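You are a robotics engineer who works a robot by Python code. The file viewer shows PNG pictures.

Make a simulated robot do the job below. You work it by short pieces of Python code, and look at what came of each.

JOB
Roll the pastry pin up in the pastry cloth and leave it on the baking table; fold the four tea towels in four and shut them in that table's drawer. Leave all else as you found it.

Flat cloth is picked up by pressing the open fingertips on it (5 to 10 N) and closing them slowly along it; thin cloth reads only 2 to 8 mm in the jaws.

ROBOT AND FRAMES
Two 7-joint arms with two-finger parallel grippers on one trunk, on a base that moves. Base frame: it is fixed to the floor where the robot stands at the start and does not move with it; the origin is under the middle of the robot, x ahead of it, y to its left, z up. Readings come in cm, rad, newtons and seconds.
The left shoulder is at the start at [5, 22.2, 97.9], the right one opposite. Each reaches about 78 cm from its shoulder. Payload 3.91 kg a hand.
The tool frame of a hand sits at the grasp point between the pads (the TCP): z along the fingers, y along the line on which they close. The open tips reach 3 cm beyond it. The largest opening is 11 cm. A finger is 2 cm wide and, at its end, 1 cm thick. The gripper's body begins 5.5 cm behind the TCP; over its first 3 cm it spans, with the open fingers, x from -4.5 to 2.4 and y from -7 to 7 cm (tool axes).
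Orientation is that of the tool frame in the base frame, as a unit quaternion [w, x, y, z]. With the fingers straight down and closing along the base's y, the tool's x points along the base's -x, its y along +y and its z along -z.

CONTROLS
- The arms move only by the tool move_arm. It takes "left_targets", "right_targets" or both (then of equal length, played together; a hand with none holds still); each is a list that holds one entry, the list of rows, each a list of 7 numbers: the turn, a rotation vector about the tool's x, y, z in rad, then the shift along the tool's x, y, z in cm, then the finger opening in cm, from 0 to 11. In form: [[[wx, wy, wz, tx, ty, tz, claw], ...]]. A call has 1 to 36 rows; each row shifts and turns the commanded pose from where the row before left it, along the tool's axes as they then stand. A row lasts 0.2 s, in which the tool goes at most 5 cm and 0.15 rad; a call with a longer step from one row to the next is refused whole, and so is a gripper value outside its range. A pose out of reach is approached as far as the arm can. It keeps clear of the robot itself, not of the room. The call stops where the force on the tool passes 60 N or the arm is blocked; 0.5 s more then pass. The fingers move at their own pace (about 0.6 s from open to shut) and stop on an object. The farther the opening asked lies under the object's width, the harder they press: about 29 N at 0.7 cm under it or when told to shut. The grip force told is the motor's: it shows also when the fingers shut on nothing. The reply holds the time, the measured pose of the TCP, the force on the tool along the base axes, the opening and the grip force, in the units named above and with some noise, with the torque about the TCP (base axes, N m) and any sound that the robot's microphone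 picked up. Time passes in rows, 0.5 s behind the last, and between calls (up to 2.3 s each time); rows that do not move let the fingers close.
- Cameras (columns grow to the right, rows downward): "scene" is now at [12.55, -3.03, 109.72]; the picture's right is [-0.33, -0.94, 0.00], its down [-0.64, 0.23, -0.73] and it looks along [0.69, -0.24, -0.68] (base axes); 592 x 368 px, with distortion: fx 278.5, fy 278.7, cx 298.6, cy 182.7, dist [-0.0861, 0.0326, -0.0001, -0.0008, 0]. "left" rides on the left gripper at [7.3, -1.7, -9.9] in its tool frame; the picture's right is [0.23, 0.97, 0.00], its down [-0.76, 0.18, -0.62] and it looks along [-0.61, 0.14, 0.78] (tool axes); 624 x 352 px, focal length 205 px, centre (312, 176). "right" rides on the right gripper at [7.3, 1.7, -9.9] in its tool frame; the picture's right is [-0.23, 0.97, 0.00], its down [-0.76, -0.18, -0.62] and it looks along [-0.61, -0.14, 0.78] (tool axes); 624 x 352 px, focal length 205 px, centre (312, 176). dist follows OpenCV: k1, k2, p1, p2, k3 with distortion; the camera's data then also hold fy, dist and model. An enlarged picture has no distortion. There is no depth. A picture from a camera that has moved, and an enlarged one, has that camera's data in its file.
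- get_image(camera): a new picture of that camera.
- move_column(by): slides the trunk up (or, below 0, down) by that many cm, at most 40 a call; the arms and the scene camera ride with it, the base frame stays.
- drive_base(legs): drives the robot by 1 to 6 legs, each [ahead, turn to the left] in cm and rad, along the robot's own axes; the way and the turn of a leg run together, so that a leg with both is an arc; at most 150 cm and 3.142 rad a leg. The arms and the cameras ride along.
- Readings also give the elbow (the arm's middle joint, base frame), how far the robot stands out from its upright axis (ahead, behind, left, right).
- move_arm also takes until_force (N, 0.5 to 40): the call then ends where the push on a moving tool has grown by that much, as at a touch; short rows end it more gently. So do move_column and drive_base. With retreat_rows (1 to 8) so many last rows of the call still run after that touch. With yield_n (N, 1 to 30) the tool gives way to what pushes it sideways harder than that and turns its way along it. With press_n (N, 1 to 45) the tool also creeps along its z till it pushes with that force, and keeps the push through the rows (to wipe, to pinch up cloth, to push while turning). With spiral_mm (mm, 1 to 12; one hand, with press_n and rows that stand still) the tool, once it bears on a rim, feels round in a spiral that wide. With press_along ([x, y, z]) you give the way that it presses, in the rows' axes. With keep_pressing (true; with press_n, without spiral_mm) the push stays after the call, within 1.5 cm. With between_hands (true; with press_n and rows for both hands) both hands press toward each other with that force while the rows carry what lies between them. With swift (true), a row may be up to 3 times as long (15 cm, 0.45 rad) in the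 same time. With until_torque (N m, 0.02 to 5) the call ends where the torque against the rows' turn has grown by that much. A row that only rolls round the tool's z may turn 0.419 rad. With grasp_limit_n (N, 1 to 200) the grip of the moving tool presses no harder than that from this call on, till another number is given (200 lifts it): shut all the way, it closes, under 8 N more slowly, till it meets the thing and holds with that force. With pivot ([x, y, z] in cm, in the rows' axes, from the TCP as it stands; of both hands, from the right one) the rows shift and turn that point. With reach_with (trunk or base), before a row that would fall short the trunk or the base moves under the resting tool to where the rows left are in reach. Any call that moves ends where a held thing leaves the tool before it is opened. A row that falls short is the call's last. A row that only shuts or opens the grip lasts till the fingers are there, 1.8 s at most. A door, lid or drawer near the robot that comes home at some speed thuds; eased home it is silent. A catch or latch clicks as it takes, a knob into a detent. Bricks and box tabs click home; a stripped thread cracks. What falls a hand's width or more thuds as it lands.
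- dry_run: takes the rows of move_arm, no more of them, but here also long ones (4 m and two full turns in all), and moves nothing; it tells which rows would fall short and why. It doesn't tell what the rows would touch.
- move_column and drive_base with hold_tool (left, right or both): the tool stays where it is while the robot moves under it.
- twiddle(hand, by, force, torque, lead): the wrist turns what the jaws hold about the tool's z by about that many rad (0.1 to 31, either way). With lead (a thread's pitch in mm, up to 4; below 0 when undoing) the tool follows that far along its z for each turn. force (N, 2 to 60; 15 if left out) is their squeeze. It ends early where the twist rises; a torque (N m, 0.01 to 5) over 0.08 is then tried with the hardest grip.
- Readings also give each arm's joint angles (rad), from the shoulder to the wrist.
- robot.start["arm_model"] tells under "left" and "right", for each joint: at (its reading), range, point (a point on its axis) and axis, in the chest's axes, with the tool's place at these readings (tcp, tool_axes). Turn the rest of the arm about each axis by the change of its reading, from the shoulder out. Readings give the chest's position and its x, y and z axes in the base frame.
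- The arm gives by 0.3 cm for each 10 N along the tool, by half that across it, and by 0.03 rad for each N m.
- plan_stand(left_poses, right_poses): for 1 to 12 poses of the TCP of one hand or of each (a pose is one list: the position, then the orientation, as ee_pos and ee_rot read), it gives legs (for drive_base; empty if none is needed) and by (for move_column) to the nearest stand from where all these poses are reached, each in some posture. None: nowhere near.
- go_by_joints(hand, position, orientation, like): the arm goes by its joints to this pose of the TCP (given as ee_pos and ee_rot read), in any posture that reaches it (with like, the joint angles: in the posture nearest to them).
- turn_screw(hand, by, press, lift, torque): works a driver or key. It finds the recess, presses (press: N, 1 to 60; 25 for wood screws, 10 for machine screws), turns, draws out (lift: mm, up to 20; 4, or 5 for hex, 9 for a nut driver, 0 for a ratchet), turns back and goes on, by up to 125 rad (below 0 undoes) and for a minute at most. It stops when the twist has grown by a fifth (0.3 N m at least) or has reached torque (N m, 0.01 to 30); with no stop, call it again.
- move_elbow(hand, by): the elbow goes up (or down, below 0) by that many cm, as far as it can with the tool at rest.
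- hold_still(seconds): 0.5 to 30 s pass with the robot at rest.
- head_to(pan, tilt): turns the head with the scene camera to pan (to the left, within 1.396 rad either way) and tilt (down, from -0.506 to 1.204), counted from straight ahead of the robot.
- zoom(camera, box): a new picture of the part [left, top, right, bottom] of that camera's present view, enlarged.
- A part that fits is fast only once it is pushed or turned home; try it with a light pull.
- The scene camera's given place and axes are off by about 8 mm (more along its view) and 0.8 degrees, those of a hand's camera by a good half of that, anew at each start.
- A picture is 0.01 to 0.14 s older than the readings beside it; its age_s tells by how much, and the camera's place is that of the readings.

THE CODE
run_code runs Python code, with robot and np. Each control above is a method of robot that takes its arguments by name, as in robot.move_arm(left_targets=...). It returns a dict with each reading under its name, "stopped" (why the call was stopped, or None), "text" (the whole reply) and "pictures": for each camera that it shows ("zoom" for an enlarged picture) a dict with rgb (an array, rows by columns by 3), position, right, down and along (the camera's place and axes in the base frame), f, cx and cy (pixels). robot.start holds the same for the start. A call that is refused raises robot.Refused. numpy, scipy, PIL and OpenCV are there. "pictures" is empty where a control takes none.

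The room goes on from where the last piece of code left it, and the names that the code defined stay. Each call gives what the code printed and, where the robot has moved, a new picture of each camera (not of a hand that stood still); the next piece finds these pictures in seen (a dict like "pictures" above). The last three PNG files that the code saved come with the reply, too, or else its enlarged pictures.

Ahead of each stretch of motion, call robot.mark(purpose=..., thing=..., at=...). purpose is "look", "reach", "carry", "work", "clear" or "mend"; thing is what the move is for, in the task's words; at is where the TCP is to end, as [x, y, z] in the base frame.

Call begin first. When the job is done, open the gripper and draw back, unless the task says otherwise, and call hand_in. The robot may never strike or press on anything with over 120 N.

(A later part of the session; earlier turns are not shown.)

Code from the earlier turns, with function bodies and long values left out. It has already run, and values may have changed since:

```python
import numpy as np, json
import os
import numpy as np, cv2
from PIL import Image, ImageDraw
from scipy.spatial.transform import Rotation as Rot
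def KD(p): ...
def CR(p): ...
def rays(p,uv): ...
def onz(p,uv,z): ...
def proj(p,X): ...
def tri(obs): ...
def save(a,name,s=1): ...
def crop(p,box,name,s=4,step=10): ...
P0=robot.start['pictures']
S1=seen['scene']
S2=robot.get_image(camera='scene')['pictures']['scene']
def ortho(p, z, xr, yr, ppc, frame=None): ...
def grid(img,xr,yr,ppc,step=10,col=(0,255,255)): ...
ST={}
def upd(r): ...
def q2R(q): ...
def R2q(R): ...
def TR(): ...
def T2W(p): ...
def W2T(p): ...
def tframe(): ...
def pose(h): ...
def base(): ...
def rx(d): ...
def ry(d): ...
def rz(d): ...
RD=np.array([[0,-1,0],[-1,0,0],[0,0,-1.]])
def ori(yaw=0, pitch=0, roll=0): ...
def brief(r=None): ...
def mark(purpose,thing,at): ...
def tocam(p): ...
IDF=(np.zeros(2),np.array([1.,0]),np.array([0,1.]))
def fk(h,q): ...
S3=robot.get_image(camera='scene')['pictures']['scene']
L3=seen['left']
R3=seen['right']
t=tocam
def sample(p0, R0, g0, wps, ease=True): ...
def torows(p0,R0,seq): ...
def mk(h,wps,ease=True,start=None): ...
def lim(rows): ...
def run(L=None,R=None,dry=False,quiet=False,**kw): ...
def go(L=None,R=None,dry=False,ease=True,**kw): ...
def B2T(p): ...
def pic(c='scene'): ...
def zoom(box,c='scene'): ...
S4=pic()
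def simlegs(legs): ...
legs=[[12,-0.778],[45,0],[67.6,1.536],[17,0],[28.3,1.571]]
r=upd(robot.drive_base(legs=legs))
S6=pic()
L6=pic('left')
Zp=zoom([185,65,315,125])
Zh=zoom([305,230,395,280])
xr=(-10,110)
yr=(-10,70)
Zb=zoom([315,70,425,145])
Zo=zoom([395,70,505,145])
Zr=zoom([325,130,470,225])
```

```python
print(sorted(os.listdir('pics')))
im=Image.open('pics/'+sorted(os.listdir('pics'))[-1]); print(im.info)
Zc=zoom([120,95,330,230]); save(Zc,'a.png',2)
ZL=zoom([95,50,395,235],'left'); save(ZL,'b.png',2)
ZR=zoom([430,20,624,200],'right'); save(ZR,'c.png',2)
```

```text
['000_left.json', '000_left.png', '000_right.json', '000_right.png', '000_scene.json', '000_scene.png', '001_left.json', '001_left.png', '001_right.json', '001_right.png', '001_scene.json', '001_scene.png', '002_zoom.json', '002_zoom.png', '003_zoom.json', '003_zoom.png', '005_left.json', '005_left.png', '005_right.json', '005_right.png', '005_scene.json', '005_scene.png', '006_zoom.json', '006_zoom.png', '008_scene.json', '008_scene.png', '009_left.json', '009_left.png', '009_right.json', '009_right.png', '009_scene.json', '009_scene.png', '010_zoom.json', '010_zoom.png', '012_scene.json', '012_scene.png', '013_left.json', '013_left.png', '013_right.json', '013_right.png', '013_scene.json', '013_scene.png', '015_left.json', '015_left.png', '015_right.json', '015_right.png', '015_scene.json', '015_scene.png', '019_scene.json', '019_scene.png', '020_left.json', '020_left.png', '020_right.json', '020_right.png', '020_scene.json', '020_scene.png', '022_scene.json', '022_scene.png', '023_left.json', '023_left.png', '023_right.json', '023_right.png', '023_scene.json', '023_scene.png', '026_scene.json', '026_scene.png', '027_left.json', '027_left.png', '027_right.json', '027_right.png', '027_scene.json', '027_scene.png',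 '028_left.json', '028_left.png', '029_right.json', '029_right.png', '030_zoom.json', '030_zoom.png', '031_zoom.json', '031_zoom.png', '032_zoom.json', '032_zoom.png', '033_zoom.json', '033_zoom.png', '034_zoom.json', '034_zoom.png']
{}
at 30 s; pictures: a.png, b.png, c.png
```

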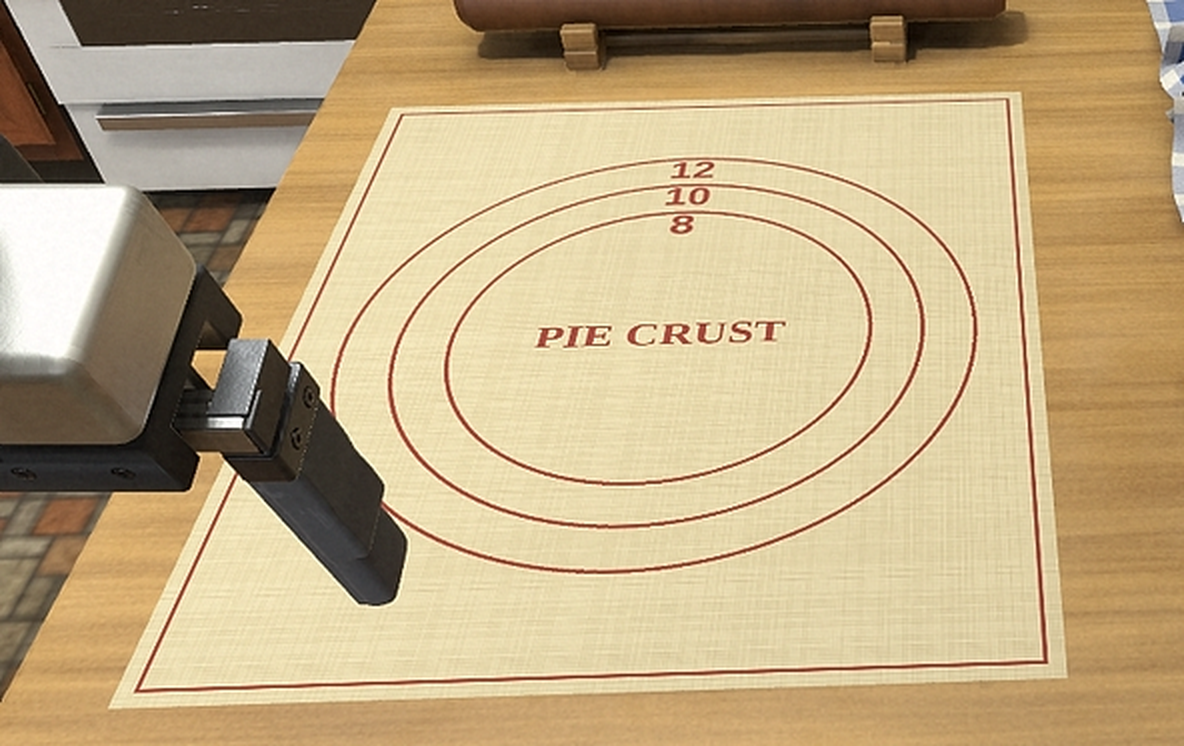

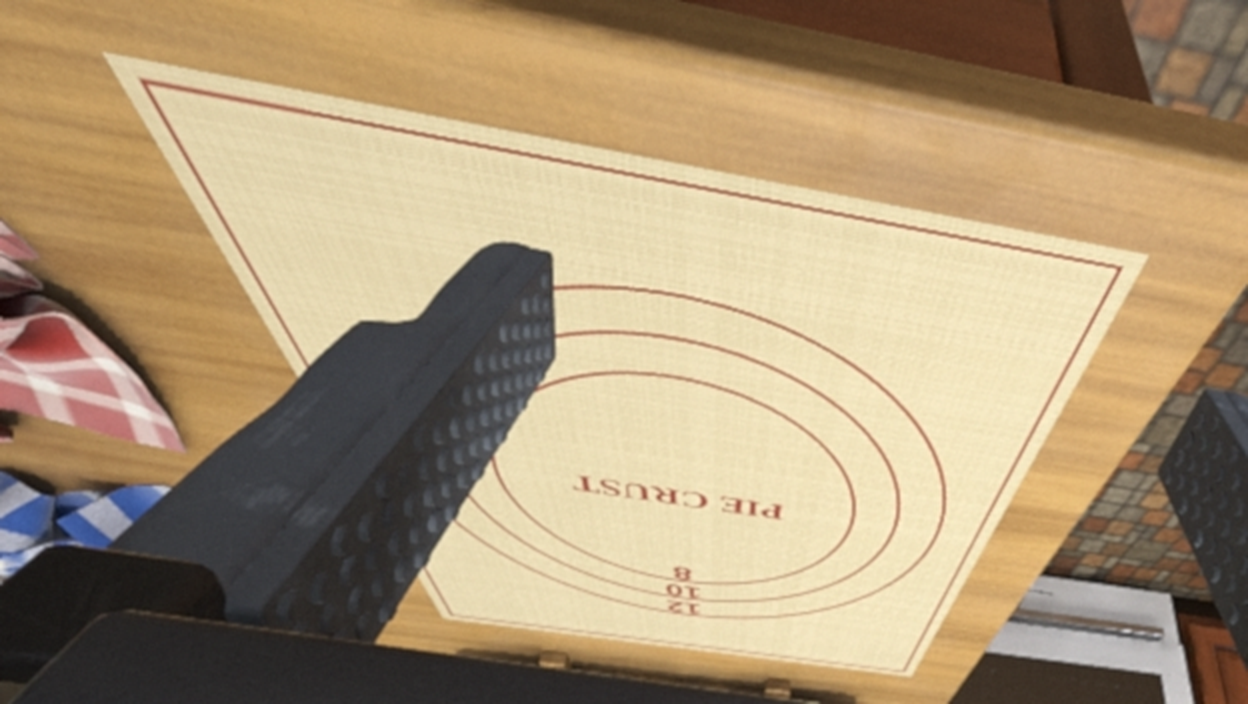

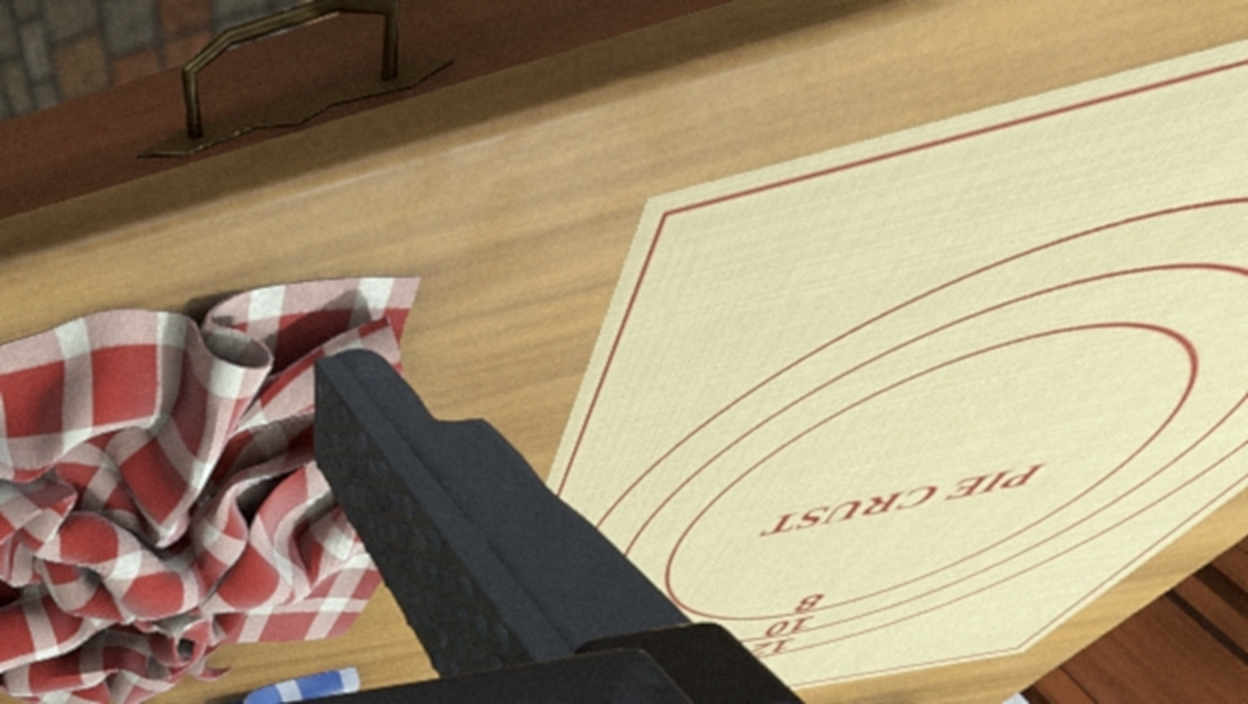

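```python
from scipy.optimize import least_squares
from scipy.ndimage import map_coordinates, gaussian_filter
def load(n):
    j=json.load(open('pics/%s.json'%n)); j['rgb']=np.array(Image.open('pics/%s.png'%n).convert('RGB')); return j
print(json.load(open('pics/023_left.json')))
L4=tocam(load('023_left'));R4=tocam(load('023_right'))
def corr(p,d):
    q=dict(p); C=CR(p); 
    U,_,Vt=np.linalg.svd(C); C=U@Vt
    q['position']=np.array(p['position'])+np.array(d[3:6])@C
    C2=Rot.from_rotvec(d[:3]).as_matrix().T@C
    q['right'],q['down'],q['along']=C2
    return q
views=[(Zc,0,2,dict(FL=(137,691),FR=(1047,661),BR=(1008,99),BL=(401,114)),2),
(ZL,1,2,dict(FR=(142,80),FL=(1121,268),BL=(906,670),BR=(451,614)),2),
(ZR,2,2,dict(FR=(665,214),BL=(1023,648)),2),
(t(S3),0,0,dict(FL=(490,447),BL=(132,640),BR=(93,463)),2),
(S4,0,1,dict(FL=(257,535),FR=(65,455)),2),
(t(P0['scene']),0,0,dict(BL=(569,214),BR=(587,105),FR=(862,109)),2),
(L4,1,1,dict(FL=(242,165),BL=(508,53),BR=(488,201)),1),
(R4,2,1,dict(FL=(527,136)),1),(t(L3),1,0,{},1),(t(R3),2,0,{},1),(t(S2),0,0,{},1),(t(S1),0,0,{},1),(t(P0['left']),1,0,{},1),(S6,0,2,{},1),(L6,1,2,{},1)]
def mpts(x,loc):
    a,b,th,H=x[18:22]; c,s=np.cos(th),np.sin(th); loc=np.array(loc,float).reshape(-1,2)
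    return np.c_[a+c*loc[:,0]-s*loc[:,1],b+s*loc[:,0]+c*loc[:,1],np.full(len(loc),H)]
def stand(x,k,X):
    if k==2: return X
    d=x[25+3*k:28+3*k]; return (X-[20,25,0])@rz(np.degrees(d[2])).T+[20+d[0],25+d[1],0]
SG=dict(FL=(-1,-1),FR=(1,-1),BR=(1,1),BL=(-1,1))
sig=np.r_[[.008]*3,.4,.4,.7,[.005]*3,.3,.3,.4,[.005]*3,.3,.3,.4]
def pri(x): return np.r_[x[:18]/sig,x[25:31]/np.array([.3,.3,.003]*2)]
def res0(x):
    out=[pri(x),[x[24]-1]]
    for p,c,k,obs,s in views:
        q=corr(p,x[6*c:6*c+6])
        for n,uv in obs.items():
            X=stand(x,k,mpts(x,np.array(SG[n])*x[22:24]))
            out.append((proj(q,X)[0]-np.array(uv)/s)/0.7)
    return np.concatenate(out)
x0=np.r_[np.zeros(18),22.5,25,0,84,17,20,1,np.zeros(6)]
so=least_squares(res0,x0); x=so.x; print(np.round(x,4)); print(np.round(so.fun,1))
```

```text
{'position': [37.56, -19.52, 109.74], 'right': [0.7882, 0.6126, -0.0573], 'down': [0.4032, -0.4438, 0.8003], 'along': [0.4648, -0.6539, -0.5969], 'f': 205.0, 'cx': 312.0, 'cy': 176.0, 'age_s': 0.024}
[ 6.00000e-03 -8.60000e-03  2.60000e-03 -3.06500e-01  7.50300e-01
 -1.27180e+00 -5.20000e-03 -2.90000e-03 -0.00000e+00  4.40000e-02
 -1.93300e-01  9.13500e-01 -3.00000e-04 -2.30000e-03  3.70000e-03
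  6.30800e-01  4.50800e-01  9.20000e-02  2.19182e+01  2.58726e+01
 -9.00000e-04  8.42923e+01  1.72655e+01  2.03070e+01  1.00000e+00
  1.73000e-02  3.63000e-02  6.00000e-04 -1.15800e-01 -8.47000e-02
  4.50000e-03]
[ 0.7 -1.1  0.3 -0.8  1.9 -1.8 -1.  -0.6 -0.   0.1 -0.6  2.3 -0.1 -0.5
  0.7  2.1  1.5  0.2  0.1  0.1  0.2 -0.4 -0.3  1.5  0.  -0.4  0.6  0.5
  0.2 -0.7 -0.4  0.3  0.3 -0.5 -0.6  1.1 -0.4 -0.6  1.6  2.   0.2 -0.
  1.2 -1.   0.7 -0.8  0.4  0.9 -0.4 -0.7 -0.1  0.8 -0.7 -0.3 -1.  -0.8
  0.4 -0.6 -0.6  1.5  0.3 -0.9 -0.7 -1.3  1.2  0.1 -1.2  2.3 -3.5]
at 30 s; pictures: none, as the robot has not moved
```

```python
def model(x):
    w,h=x[22:24]; L=[];Tn=[]
    for s in np.linspace(-.92,.92,24):
        L+=[(s*w,-h),(s*w,h),(-w,s*h),(w,s*h)];Tn+=[(1,0),(1,0),(0,1),(0,1)]
    for r_ in (10.16,12.7,15.24):
        for an in np.radians(np.arange(105,436,8)):
            L.append((r_*x[24]*np.cos(an),r_*x[24]*np.sin(an)));Tn.append((-np.sin(an),np.cos(an)))
    return np.array(L),np.array(Tn,float)
def detect(x,rng):
    D=[]
    L,Tn=model(x)
    for p,c,k,obs,s in views:
        q=corr(p,x[6*c:6*c+6]); X=stand(x,k,mpts(x,L)); uv=proj(q,X); uv2=proj(q,stand(x,k,mpts(x,L+.1*Tn)))
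        tt=uv2-uv; tt/=np.linalg.norm(tt,axis=1,keepdims=True)+1e-9; nn=np.c_[-tt[:,1],tt[:,0]]
        g=p['rgb'][...,1].astype(float); rr=p['rgb'][...,0].astype(float); hh,ww=g.shape
        ss=np.arange(-rng-2,rng+2.01,.2); idx=[];pt=[];N=[]
        for i in range(len(uv)):
            if not(6<uv[i,0]<ww-6 and 6<uv[i,1]<hh-6): continue
            sp=np.linalg.norm(proj(q,stand(x,k,mpts(x,L[i]+np.array([-Tn[i,1],Tn[i,0]]))))[0]-uv[i])
            pr=0;prr=0
            for o in(-1.5,-.75,0,.75,1.5):
                P=uv[i]+ss[:,None]*nn[i]+o*tt[i]-.5
                pr=pr+map_coordinates(g,[P[:,1],P[:,0]],order=1)/5; prr=prr+map_coordinates(rr,[P[:,1],P[:,0]],order=1)/5
            if prr.min()<110: continue
            sc=np.minimum(pr[:-16],pr[16:])-pr[8:-8]; j=np.argmax(sc)
            if sc[j]<14 or j in(0,len(sc)-1) or min(pr[j],pr[j+16])<170: continue
            w_=np.clip(min(pr[j],pr[j+16])-pr[j:j+17],0,None); s0=(w_*ss[j:j+17]).sum()/w_.sum()
            idx.append(i);pt.append(uv[i]+s0*nn[i]);N.append(nn[i])
        D.append((np.array(idx,int),np.array(pt).reshape(-1,2),np.array(N).reshape(-1,2)))
    return D
def res1(x,D,split=False):
    L,Tn=model(x); out=[pri(x)]
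    for (p,c,k,obs,s),(idx,pt,N) in zip(views,D):
        if len(idx)==0: out.append(np.zeros(0)); continue
        uv=proj(corr(p,x[6*c:6*c+6]),stand(x,k,mpts(x,L[idx])))
        out.append(((uv-pt)*N).sum(1)/(1 if split else 0.6))
    return out if split else np.concatenate(out)
for rng in(2.5,2,1.5,1.5):
    D=detect(x,rng); so=least_squares(res1,x,args=(D,),loss='soft_l1'); x=so.x
    print([(len(e),round(float(np.sqrt(np.mean(e**2))),2)) for e in res1(x,D,True)[1:] if len(e)])
print(np.round(x,4)); J=so.jac; print(np.round(np.sqrt(np.diag(np.linalg.inv(J.T@J))),4))
```

```text
[(193, 0.16), (153, 0.22), (105, 0.21), (160, 0.1), (75, 0.21), (163, 0.55), (138, 0.23), (20, 0.42), (114, 0.22), (35, 0.2), (119, 0.51), (156, 0.7), (12, 0.39), (186, 0.13), (95, 0.14)]
[(208, 0.16), (158, 0.21), (118, 0.19), (161, 0.11), (74, 0.21), (156, 0.14), (138, 0.24), (19, 0.5), (118, 0.21), (34, 0.22), (122, 0.1), (155, 0.11), (27, 0.28), (187, 0.13), (94, 0.13)]
[(206, 0.16), (158, 0.21), (118, 0.18), (162, 0.11), (74, 0.22), (155, 0.14), (137, 0.24), (16, 0.56), (118, 0.21), (32, 0.22), (122, 0.1), (153, 0.11), (27, 0.27), (187, 0.13), (95, 0.13)]
[(206, 0.16), (158, 0.21), (118, 0.18), (162, 0.11), (74, 0.21), (155, 0.14), (137, 0.24), (17, 0.54), (118, 0.21), (33, 0.22), (122, 0.1), (153, 0.11), (27, 0.27), (187, 0.13), (95, 0.13)]
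[ 4.30000e-03 -8.40000e-03  3.10000e-03 -3.02200e-01  8.48900e-01
 -1.00300e+00 -4.80000e-03 -9.00000e-04  4.20000e-03 -4.59000e-02
 -4.20500e-01  1.14210e+00  1.00000e-04 -1.50000e-03  4.70000e-03
  6.49600e-01  1.91300e-01  2.68300e-01  2.19628e+01  2.58545e+01
 -4.30000e-03  8.39650e+01  1.72245e+01  2.02473e+01  9.79400e-01
  7.40000e-03 -9.99000e-02  6.00000e-04  4.38000e-02 -2.22000e-02
  7.00000e-04]
[0.0004 0.0009 0.0005 0.0467 0.0699 0.0421 0.0006 0.0009 0.0008 0.0533
 0.0756 0.042  0.001  0.001  0.0008 0.064  0.0792 0.062  0.0705 0.0406
 0.0011 0.0686 0.0121 0.0146 0.0007 0.0813 0.0998 0.0012 0.0951 0.1002
 0.0012]
at 30 s; pictures: none, as the robot has not moved
```

```python
CAL={'scene':x[0:6].copy(),'left':x[6:12].copy(),'right':x[12:18].copy()}; XB=x.copy()
def pic(c='scene'): return corr(tocam(robot.get_image(camera=c)['pictures'][c]),CAL[c])
def zoom(box,c='scene'): return corr(tocam(robot.zoom(camera=c,box=[int(round(v)) for v in box])['pictures']['zoom']),CAL[c])
def sn(c): return corr(tocam(seen[c]),CAL[c])
def fingers(h,p=None,R=None,gap=None):
    if p is None: p,R=pose(h)
    g=(ST[h+'_finger_gap'] if gap is None else gap)/2; segs=[]
    for s in(-1,1):
        c=[[-1,s*g,3],[1,s*g,3],[1,s*(g+1),3],[-1,s*(g+1),3]]
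        for i in range(4): segs.append((p+R@c[i],p+R@c[(i+1)%4]))
        for i in(0,1): segs.append((p+R@c[i],p+R@(np.array(c[i])-[0,0,5])))
    return segs
def draw(p,name,segs=(),pts=(),s=2,col=(0,255,0)):
    im=Image.fromarray(p['rgb'].astype(np.uint8)).resize((int(p['rgb'].shape[1]*s),int(p['rgb'].shape[0]*s)),Image.LANCZOS); d=ImageDraw.Draw(im)
    for A,B in segs:
        uv=proj(p,np.linspace(A,B,6))*s
        if (uv>-5000).all(): d.line([tuple(u) for u in uv],fill=col)
    for P in pts:
        u,v=proj(p,P)*s; d.ellipse([u-3,v-3,u+3,v+3],outline=(255,0,255))
    im.save(name)
draw(corr(Zc,CAL['scene']),'a.png',fingers('left'))
draw(corr(ZL,CAL['left']),'b.png',fingers('left'))
draw(corr(ZR,CAL['right']),'c.png',fingers('right'))
```

```text
at 30 s; pictures: a.png, b.png, c.png
```

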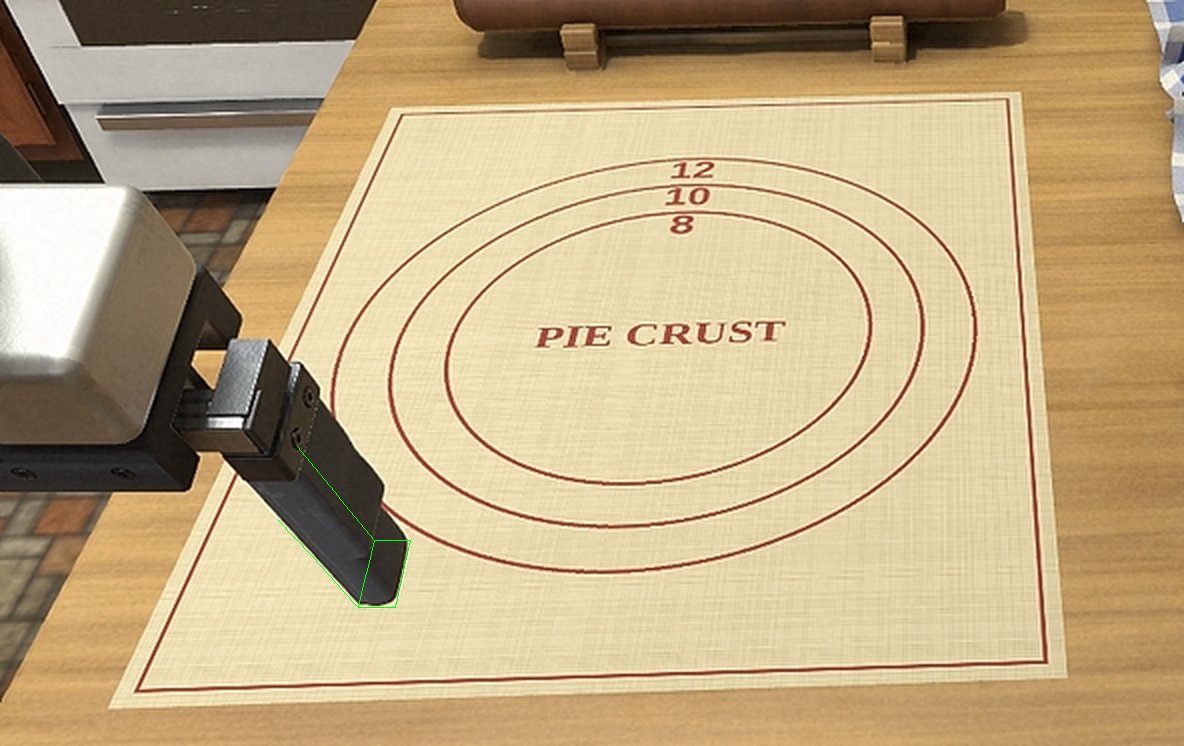

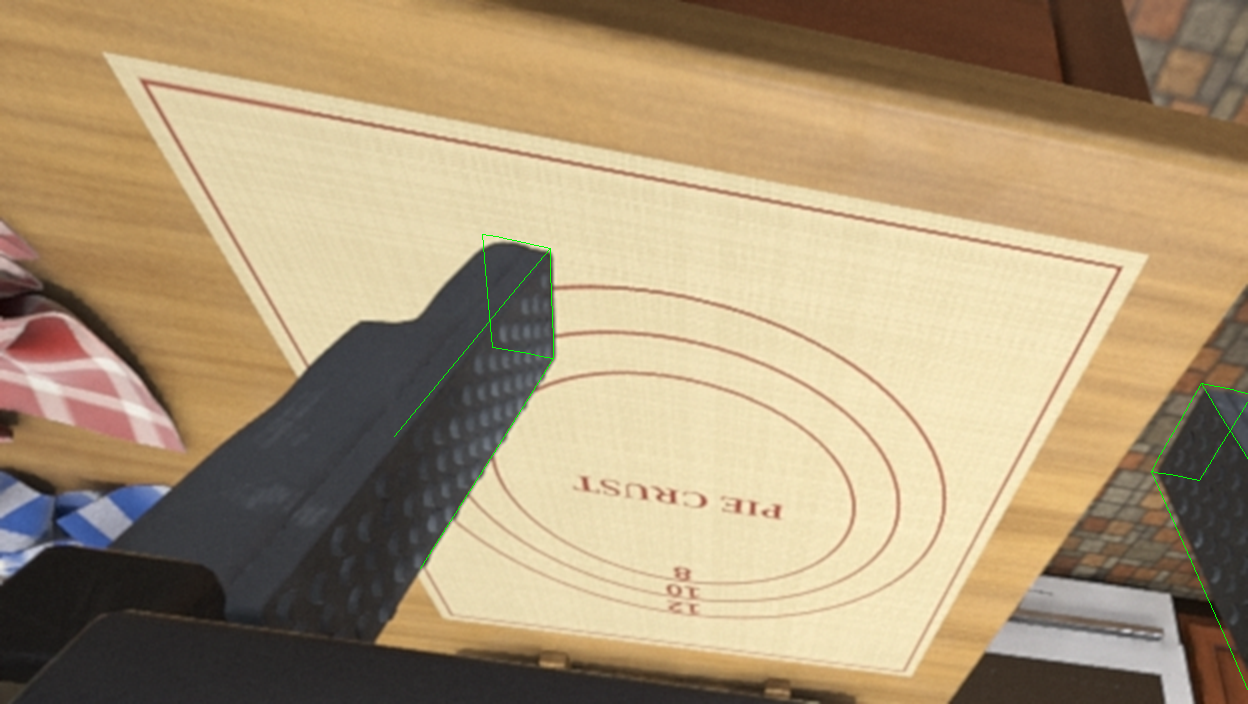

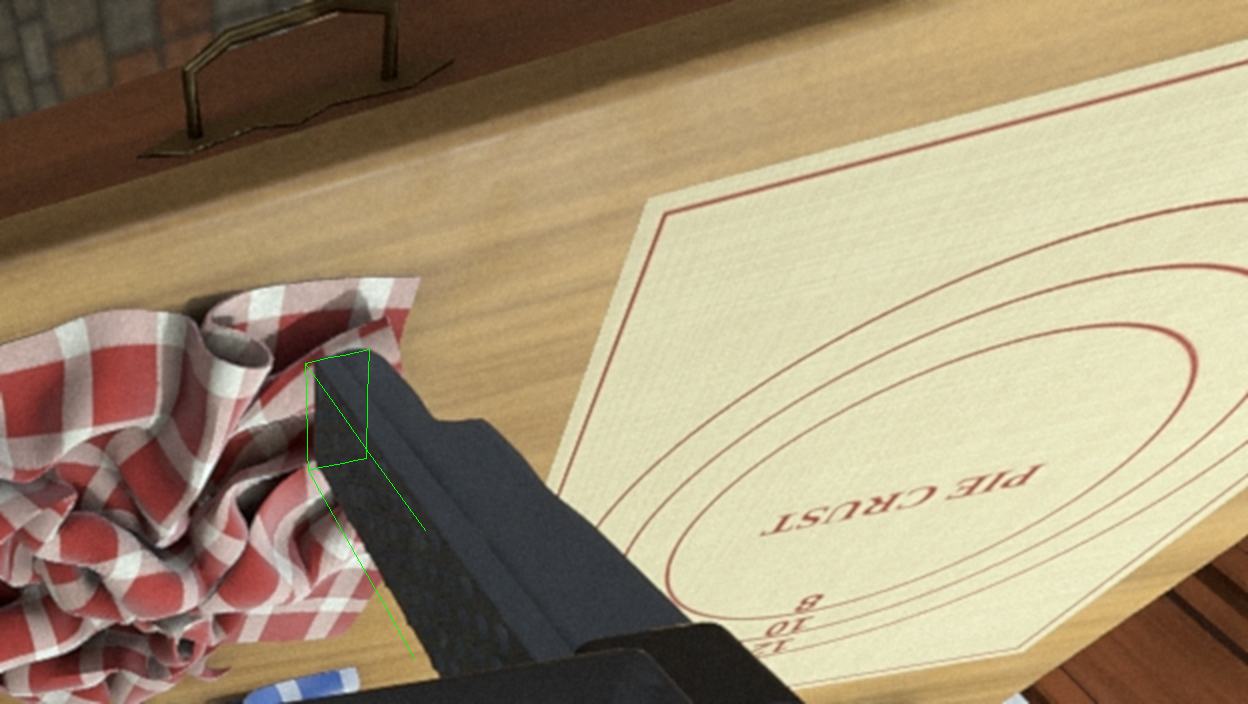

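```python
cS=lambda p:corr(p,CAL['scene']); cL=lambda p:corr(p,CAL['left']); cR=lambda p:corr(p,CAL['right'])
zp=cS(Zp)
def linedist(p,uv,A,d):
    r_=rays(p,uv)[0]; n=np.cross(r_,d); n/=np.linalg.norm(n); return abs((np.array(p['position'])-A)@n)
crop(L4,[500,20,624,240],'a.png',5); crop(P0['scene'],[225,20,305,110],'b.png',8)
print('cloth',onz(cS(Zc),np.array([[108,708],[1068,678],[1022,91],[391,108]])/2,83.97).round(2).tolist())
print('table',onz(cS(S6),np.array([[218,482],[1178,447],[370,184],[930,173]])/2,83.85).round(2).tolist())
print('rest feet',onz(zp,np.array([[310,474],[368,472],[821,461],[877,460]])/2,83.85).round(2).tolist())
zh=cS(Zh); zr=cR(ZR)
for n,u1,u2 in[('post L base',(349,310),(389,77)),('post R base',(801,293),(195,135)),('post L out',(362,445),(392,5)),('post R out',(826,432),(188,70)),('bar R',(722,480),(228,38))]:
    print(n,tri([(zh,np.array(u1)/2),(zr,np.array(u2)/2)]))
```

```text
cloth [[3.84, 4.94, 83.97], [39.9, 4.77, 83.97], [40.13, 46.87, 83.97], [3.97, 46.88, 83.97]]
table [[-0.15, 0.84, 83.85], [97.89, 0.56, 83.85], [-0.17, 61.24, 83.85], [99.74, 61.09, 83.85]]
rest feet [[13.22, 50.91, 83.85], [15.27, 50.94, 83.85], [31.41, 50.86, 83.85], [33.42, 50.83, 83.85]]
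post L base (array([44.85453304,  3.40752928, 73.36220379]), [0.03, 0.03])
post R base (array([52.83411593,  3.299004  , 73.48167387]), [0.07, 0.07])
post L out (array([44.82035928,  0.98540257, 72.98865689]), [0.05, 0.05])
post R out (array([52.81288205,  0.87702853, 73.07361209]), [0.02, 0.02])
bar R (array([51.02964773,  0.45843152, 72.35986727]), [0.0, 0.0])
at 30 s; pictures: a.png, b.png
```

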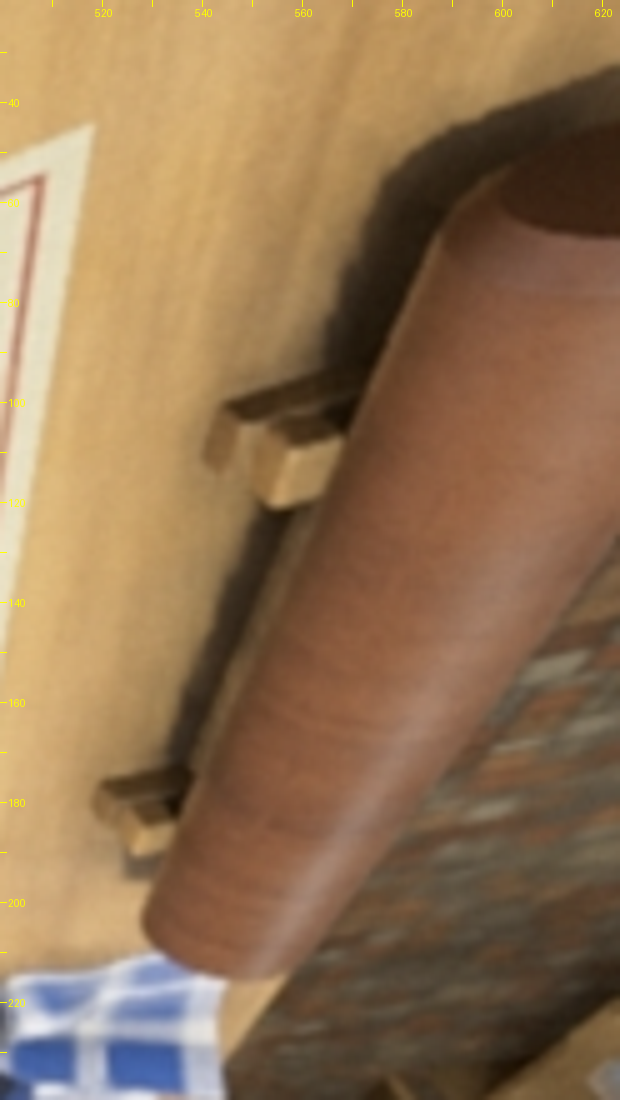

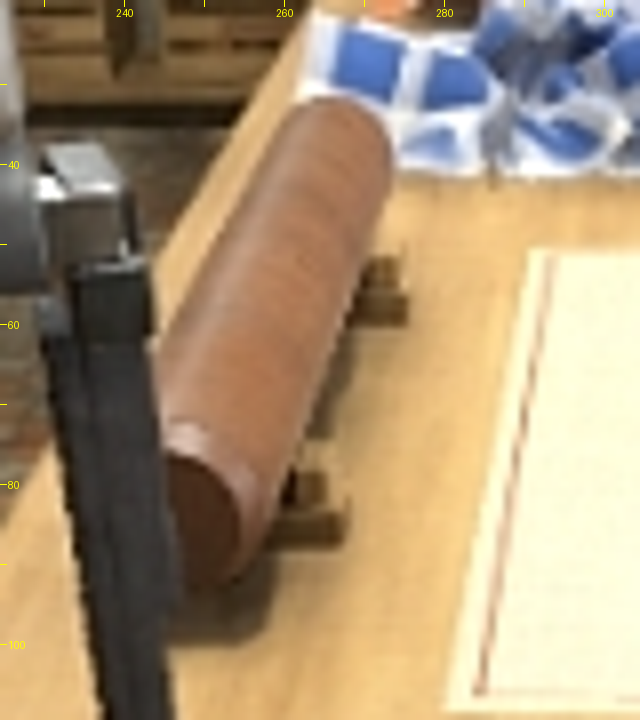

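```python
sil=[(zp,[(74,139.5),(510,129),(83,205),(511,194)]),(cL(L4),[(586.5,70.5),(560.5,130.5),(531,195.5),(620.5,130.5),(564,205.5)]),(cS(t(P0['scene'])),[(246,60.5),(258.5,37),(260.5,77),(272,47)])]
def f(v):
    A=np.array([23,v[0],v[1]]); d=np.array([1,v[3],0]); d/=np.linalg.norm(d)
    return [linedist(p,uv,A,d)-v[2] for p,U in sil for uv in U]
so=least_squares(f,[54.5,87.5,2.2,0]); print(so.x.round(3),so.fun.round(2))
print(onz(zp,np.array([[119,330],[1042,322]])/2,so.x[1]).round(2))
print(onz(zp,np.array([[138,330],[1022,322]])/2,so.x[1]+1.2).round(2))
```

```text
[ 5.3745e+01  8.7402e+01  2.1800e+00 -3.0000e-03] [ 0.03  0.05  0.01 -0.03  0.06 -0.    0.04  0.   -0.11 -0.02  0.06 -0.07
 -0.02]
[[ 6.52 55.02 87.4 ]
 [39.46 53.84 87.4 ]]
[[ 8.04 52.57 88.6 ]
 [38.69 51.5  88.6 ]]
at 30 s; pictures: none, as the robot has not moved
```

```python
mark('look','baking table',pose('left')[0])
r=upd(robot.head_to(pan=0.0,tilt=1.02))
S7=pic(); save(S7,'a.png',2); print(S7['position'])
for pit in(30,40,50):
    R_=rx(pit)@rz(-90)@RD
    p_=np.array([23.3,53.75,87.4])-R_[:,2]*1.8
    print(pit,R_.round(2).tolist(),robot.plan_stand(left_poses=[list(T2W(p_))+R2q(TR()@R_)])['text'])
```

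```text
[ 36.42427264 -30.64923719 127.89018391]
30 [[-1.0, -0.0, 0.0], [-0.0, 0.87, 0.5], [-0.0, 0.5, -0.87]] legs: [[0.0, -0.321], [23.72, 0.0], [0.0, -0.202]]
by: -20.0
40 [[-1.0, -0.0, 0.0], [-0.0, 0.77, 0.64], [-0.0, 0.64, -0.77]] legs: [[22.5, 0.0], [0.0, -0.262]]
by: -10.0
50 [[-1.0, -0.0, 0.0], [-0.0, 0.64, 0.77], [-0.0, 0.77, -0.64]] legs: [[22.5, 0.0], [0.0, -0.262]]
by: -10.0
at 31 s; pictures: scene, a.png
```

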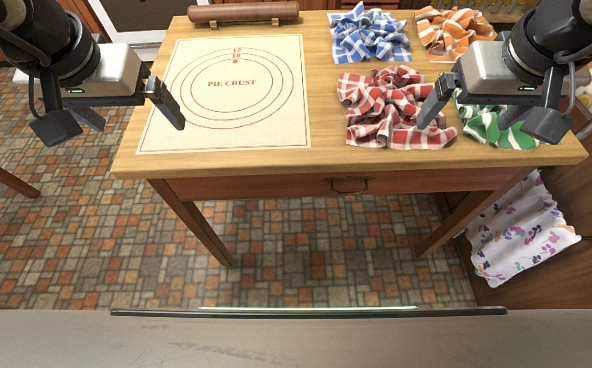

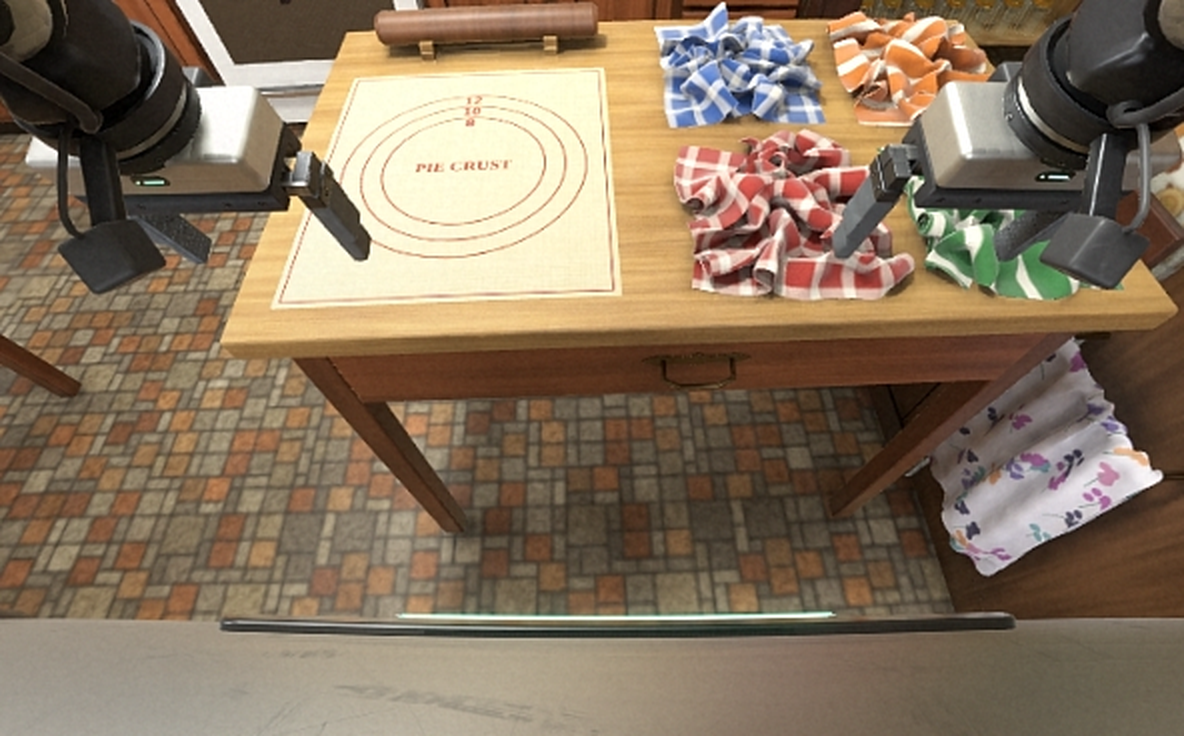

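```python
print(onz(S7,np.array([[447,532],[467,532],[830,516]])/2,0).round(1))
H=83.85
legs=[[10.5,-0.26],[11.2,0.302]]
simlegs(legs)
mark('reach','pastry pin',[16.5,18,102])
r=upd(robot.drive_base(legs=legs,until_force=15)); brief(r)
```

```text
[[ 2.   5.   0. ]
 [ 6.6  4.9  0. ]
 [91.4  4.7  0. ]]
38.0 -30.4 72.8
39.7 -19.4 90.1
stopped=None 
l p=[16.5, 17.6, 102.1] z=[-0.0, 0.26, -0.97] y=[-1.0, 0.0, 0.0] gap=11.00 gf=0.1 F=[-1.7, 0.2, 0.1] q=[1.66, 1.16, -1.56, 2.31, -1.73, 1.51, -1.99] el=[-9.0, -1.0, 119.0]
r p=[62.5, 17.7, 102.0] z=[-0.0, 0.25, -0.97] y=[-1.0, 0.0, 0.0] gap=11.00 gf=0.0 F=[-1.0, -0.9, 0.5] q=[2.17, 1.08, -2.14, 2.31, -1.63, 1.26, -1.94] el=[87.0, -1.0, 126.0]
base=[39.99, -19.519, -0.003] chestz=117.9 t=36.4 out=[40.0, 29.0, 55.0, 54.0]
at 36 s; pictures: scene, right, left
```

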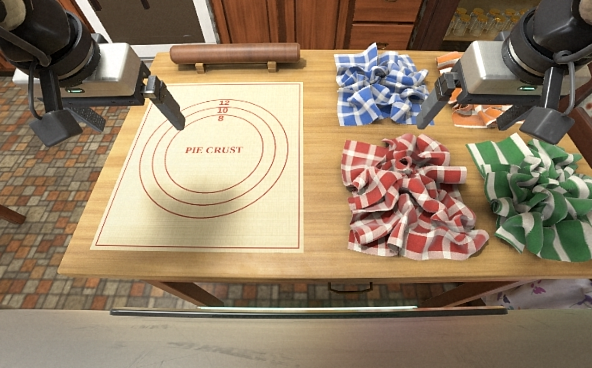

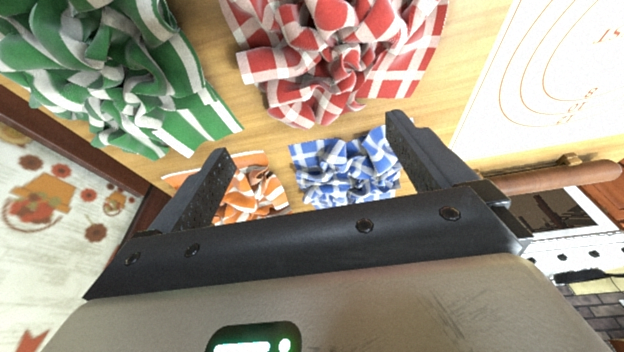

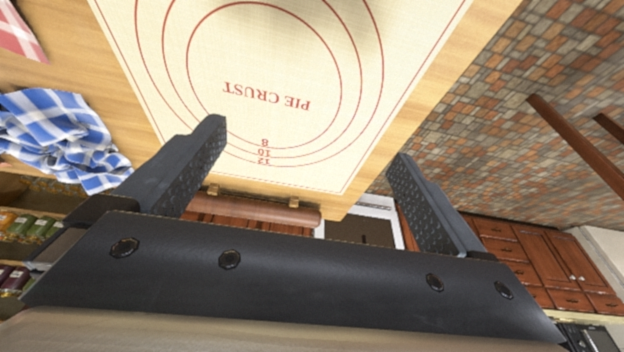

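```python
def op(pitch,yaw,roll=0): return rx(pitch)@ry(roll)@rz(yaw)@RD   # turn about the tool first, then lean (roll + leans the fingers to the left)
PC=np.array([23.3,53.75,87.4])
for yaw in(90,-90):
    Rg=op(40,yaw); zt=Rg[:,2]; pg=PC-2.2*zt
    print(yaw,pg)
    go([(pg-6*zt+[0,0,1],Rg,6,14),(pg,Rg,5.8,4),(pg+[0,-1.5,5],Rg,4,3),([22,17.5,89.5],op(10,yaw),4,12)],dry=True)
```

```text
90 [23.3        52.33586726 89.08529777]
[(33, 3.73, 0.16)]
every row is in reach
-90 [23.3        52.33586726 89.08529777]
[(33, 3.73, 0.16)]
left hand would fall short: row 11, 12, 13, 14, 15, 16, 17, 18, 19, 20, 21, 22, 23, 24, 25, 26, 27, 28, 29, 30, 31, 32, 33 (row 11: joint 3, 7 at its end (1 is at the shoulder); short by 2.6 cm and 0.105 rad; another posture of the arm reaches the last pose; with reach_with the robot looks for a place from which the rows are in reach)
at 36 s; pictures: scene
```

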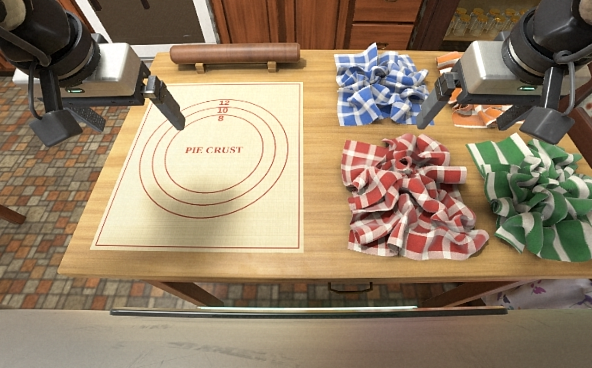

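```python
Rg=op(40,90); zt=Rg[:,2]; pg=PC-2.2*zt
mark('reach','pastry pin',pg)
r=go([(pg-6*zt,Rg,6,16),(pg,Rg,5.8,5)])
l=pic('left'); s=pic()
segs=[(PC+[-16,0,0],PC+[16,0,0])]+fingers('left')
draw(l,'a.png',segs); draw(zoom([150,0,330,110]),'b.png',segs)
```

```text
stopped=None left joints allow a turn about the tool's z of: [2.094, -4.189]
l p=[23.3, 52.3, 89.1] z=[0.0, 0.64, -0.76] y=[-0.0, -0.76, -0.64] gap=6.01 gf=0.1 F=[-1.8, -0.9, 2.3] q=[1.27, 0.22, -1.44, 0.67, -2.21, 0.77, -0.92] el=[13.0, 14.0, 110.0]
r p=[62.6, 17.7, 102.1] z=[-0.0, 0.26, -0.97] y=[-1.0, 0.0, 0.0] gap=11.00 gf=0.1 F=[-1.4, -1.1, 1.3] q=[2.17, 1.08, -2.14, 2.31, -1.63, 1.26, -1.94] el=[87.0, -1.0, 126.0]
base=[39.984, -19.532, -0.003] chestz=118.0 t=40.8 out=[77.0, 29.0, 33.0, 54.0]
at 41 s; pictures: scene, left, a.png, b.png
```

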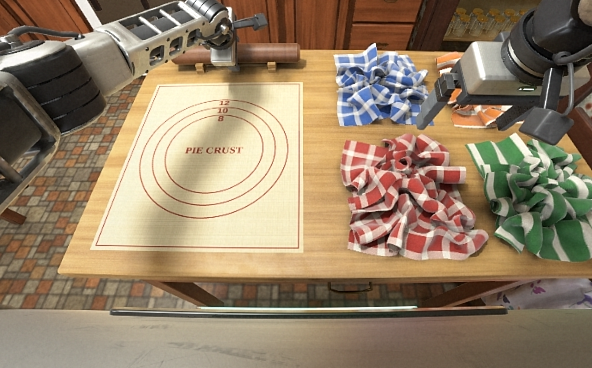

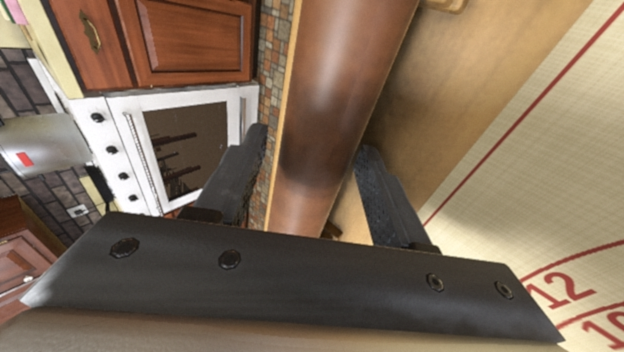

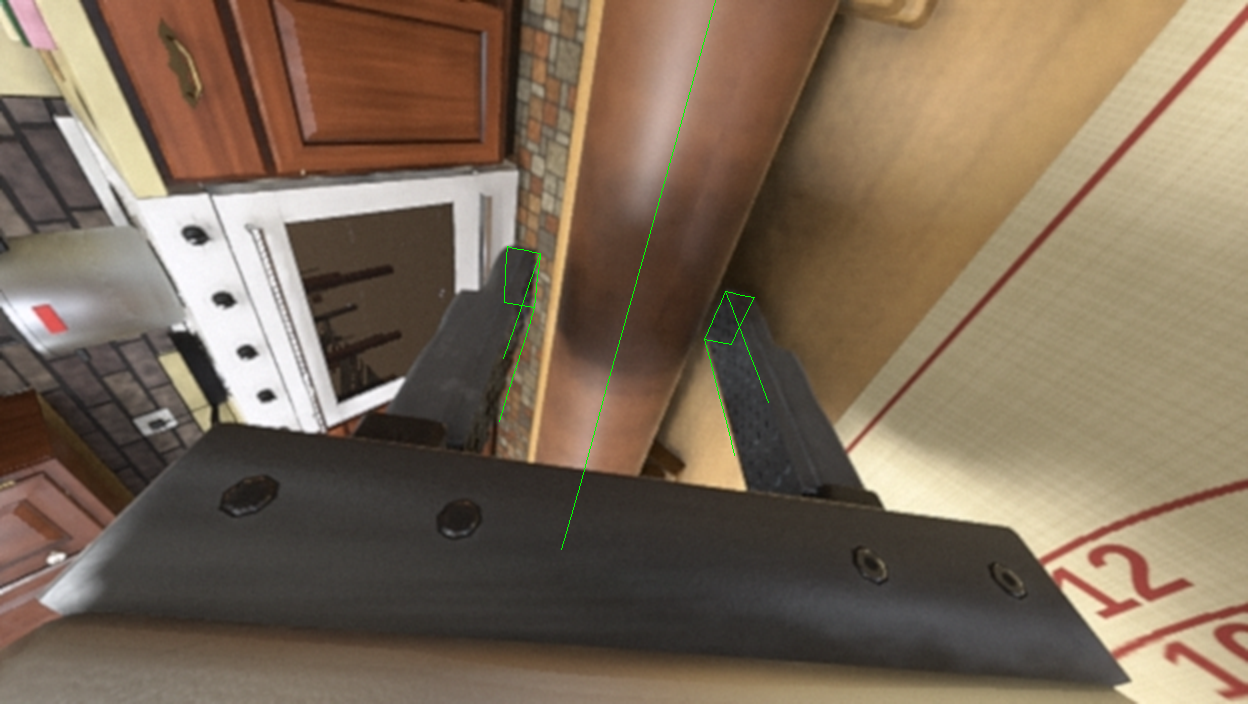

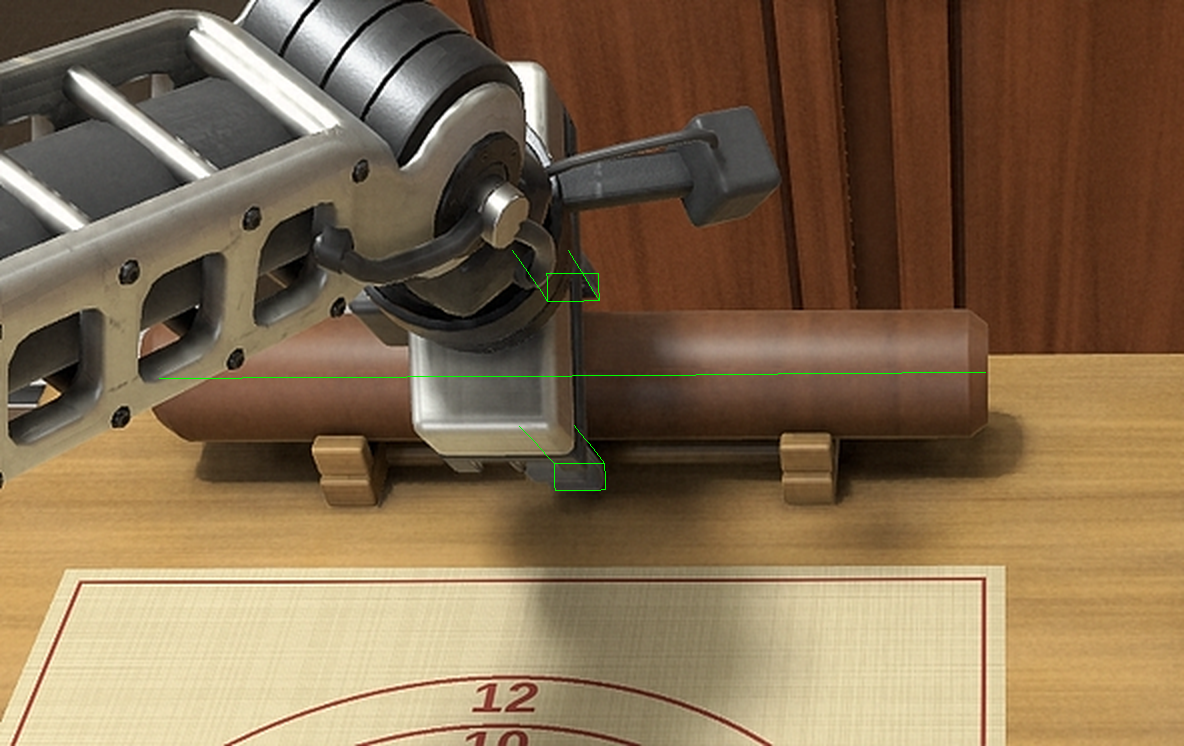

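```python
r=go([(None,None,3.0,1),(None,None,3.0,2)],quiet=True); print(ST['left_finger_gap'],ST['left_gripper_force'])
Rp=op(10,90); PB=np.array([22.0,17.8,86.15]); pp=PB-2.2*Rp[:,2]
mark('carry','pastry pin',pp)
r=go([(pg+[0,-0.3,3.2],Rg,3,3),(pg+[-0.6,-16,6],op(27,90),3,6),(pp+[0,0,0.5],Rp,3,9)])
draw(zoom([80,70,330,265]),'b.png',[(PB+[-16,0,.5],PB+[16,0,.5])])
```

```text
4.42 28.7
stopped=None left joints allow a turn about the tool's z of: [2.793, -3.665]
l p=[22.0, 17.5, 88.8] z=[0.0, 0.17, -0.99] y=[0.0, -0.99, -0.17] gap=4.42 gf=29.2 F=[-2.3, -0.1, -2.5] q=[1.19, 0.92, -1.53, 2.17, -2.07, 1.44, -0.28] el=[-5.0, 4.0, 111.0]
r p=[62.6, 17.7, 102.0] z=[-0.0, 0.26, -0.97] y=[-1.0, 0.0, 0.0] gap=11.00 gf=0.1 F=[-1.3, -1.1, 1.6] q=[2.17, 1.08, -2.14, 2.31, -1.63, 1.26, -1.94] el=[87.0, -1.0, 126.0]
base=[39.984, -19.532, -0.003] chestz=117.9 t=45.9 out=[42.0, 29.0, 50.0, 54.0]
at 46 s; pictures: scene, left, b.png
```

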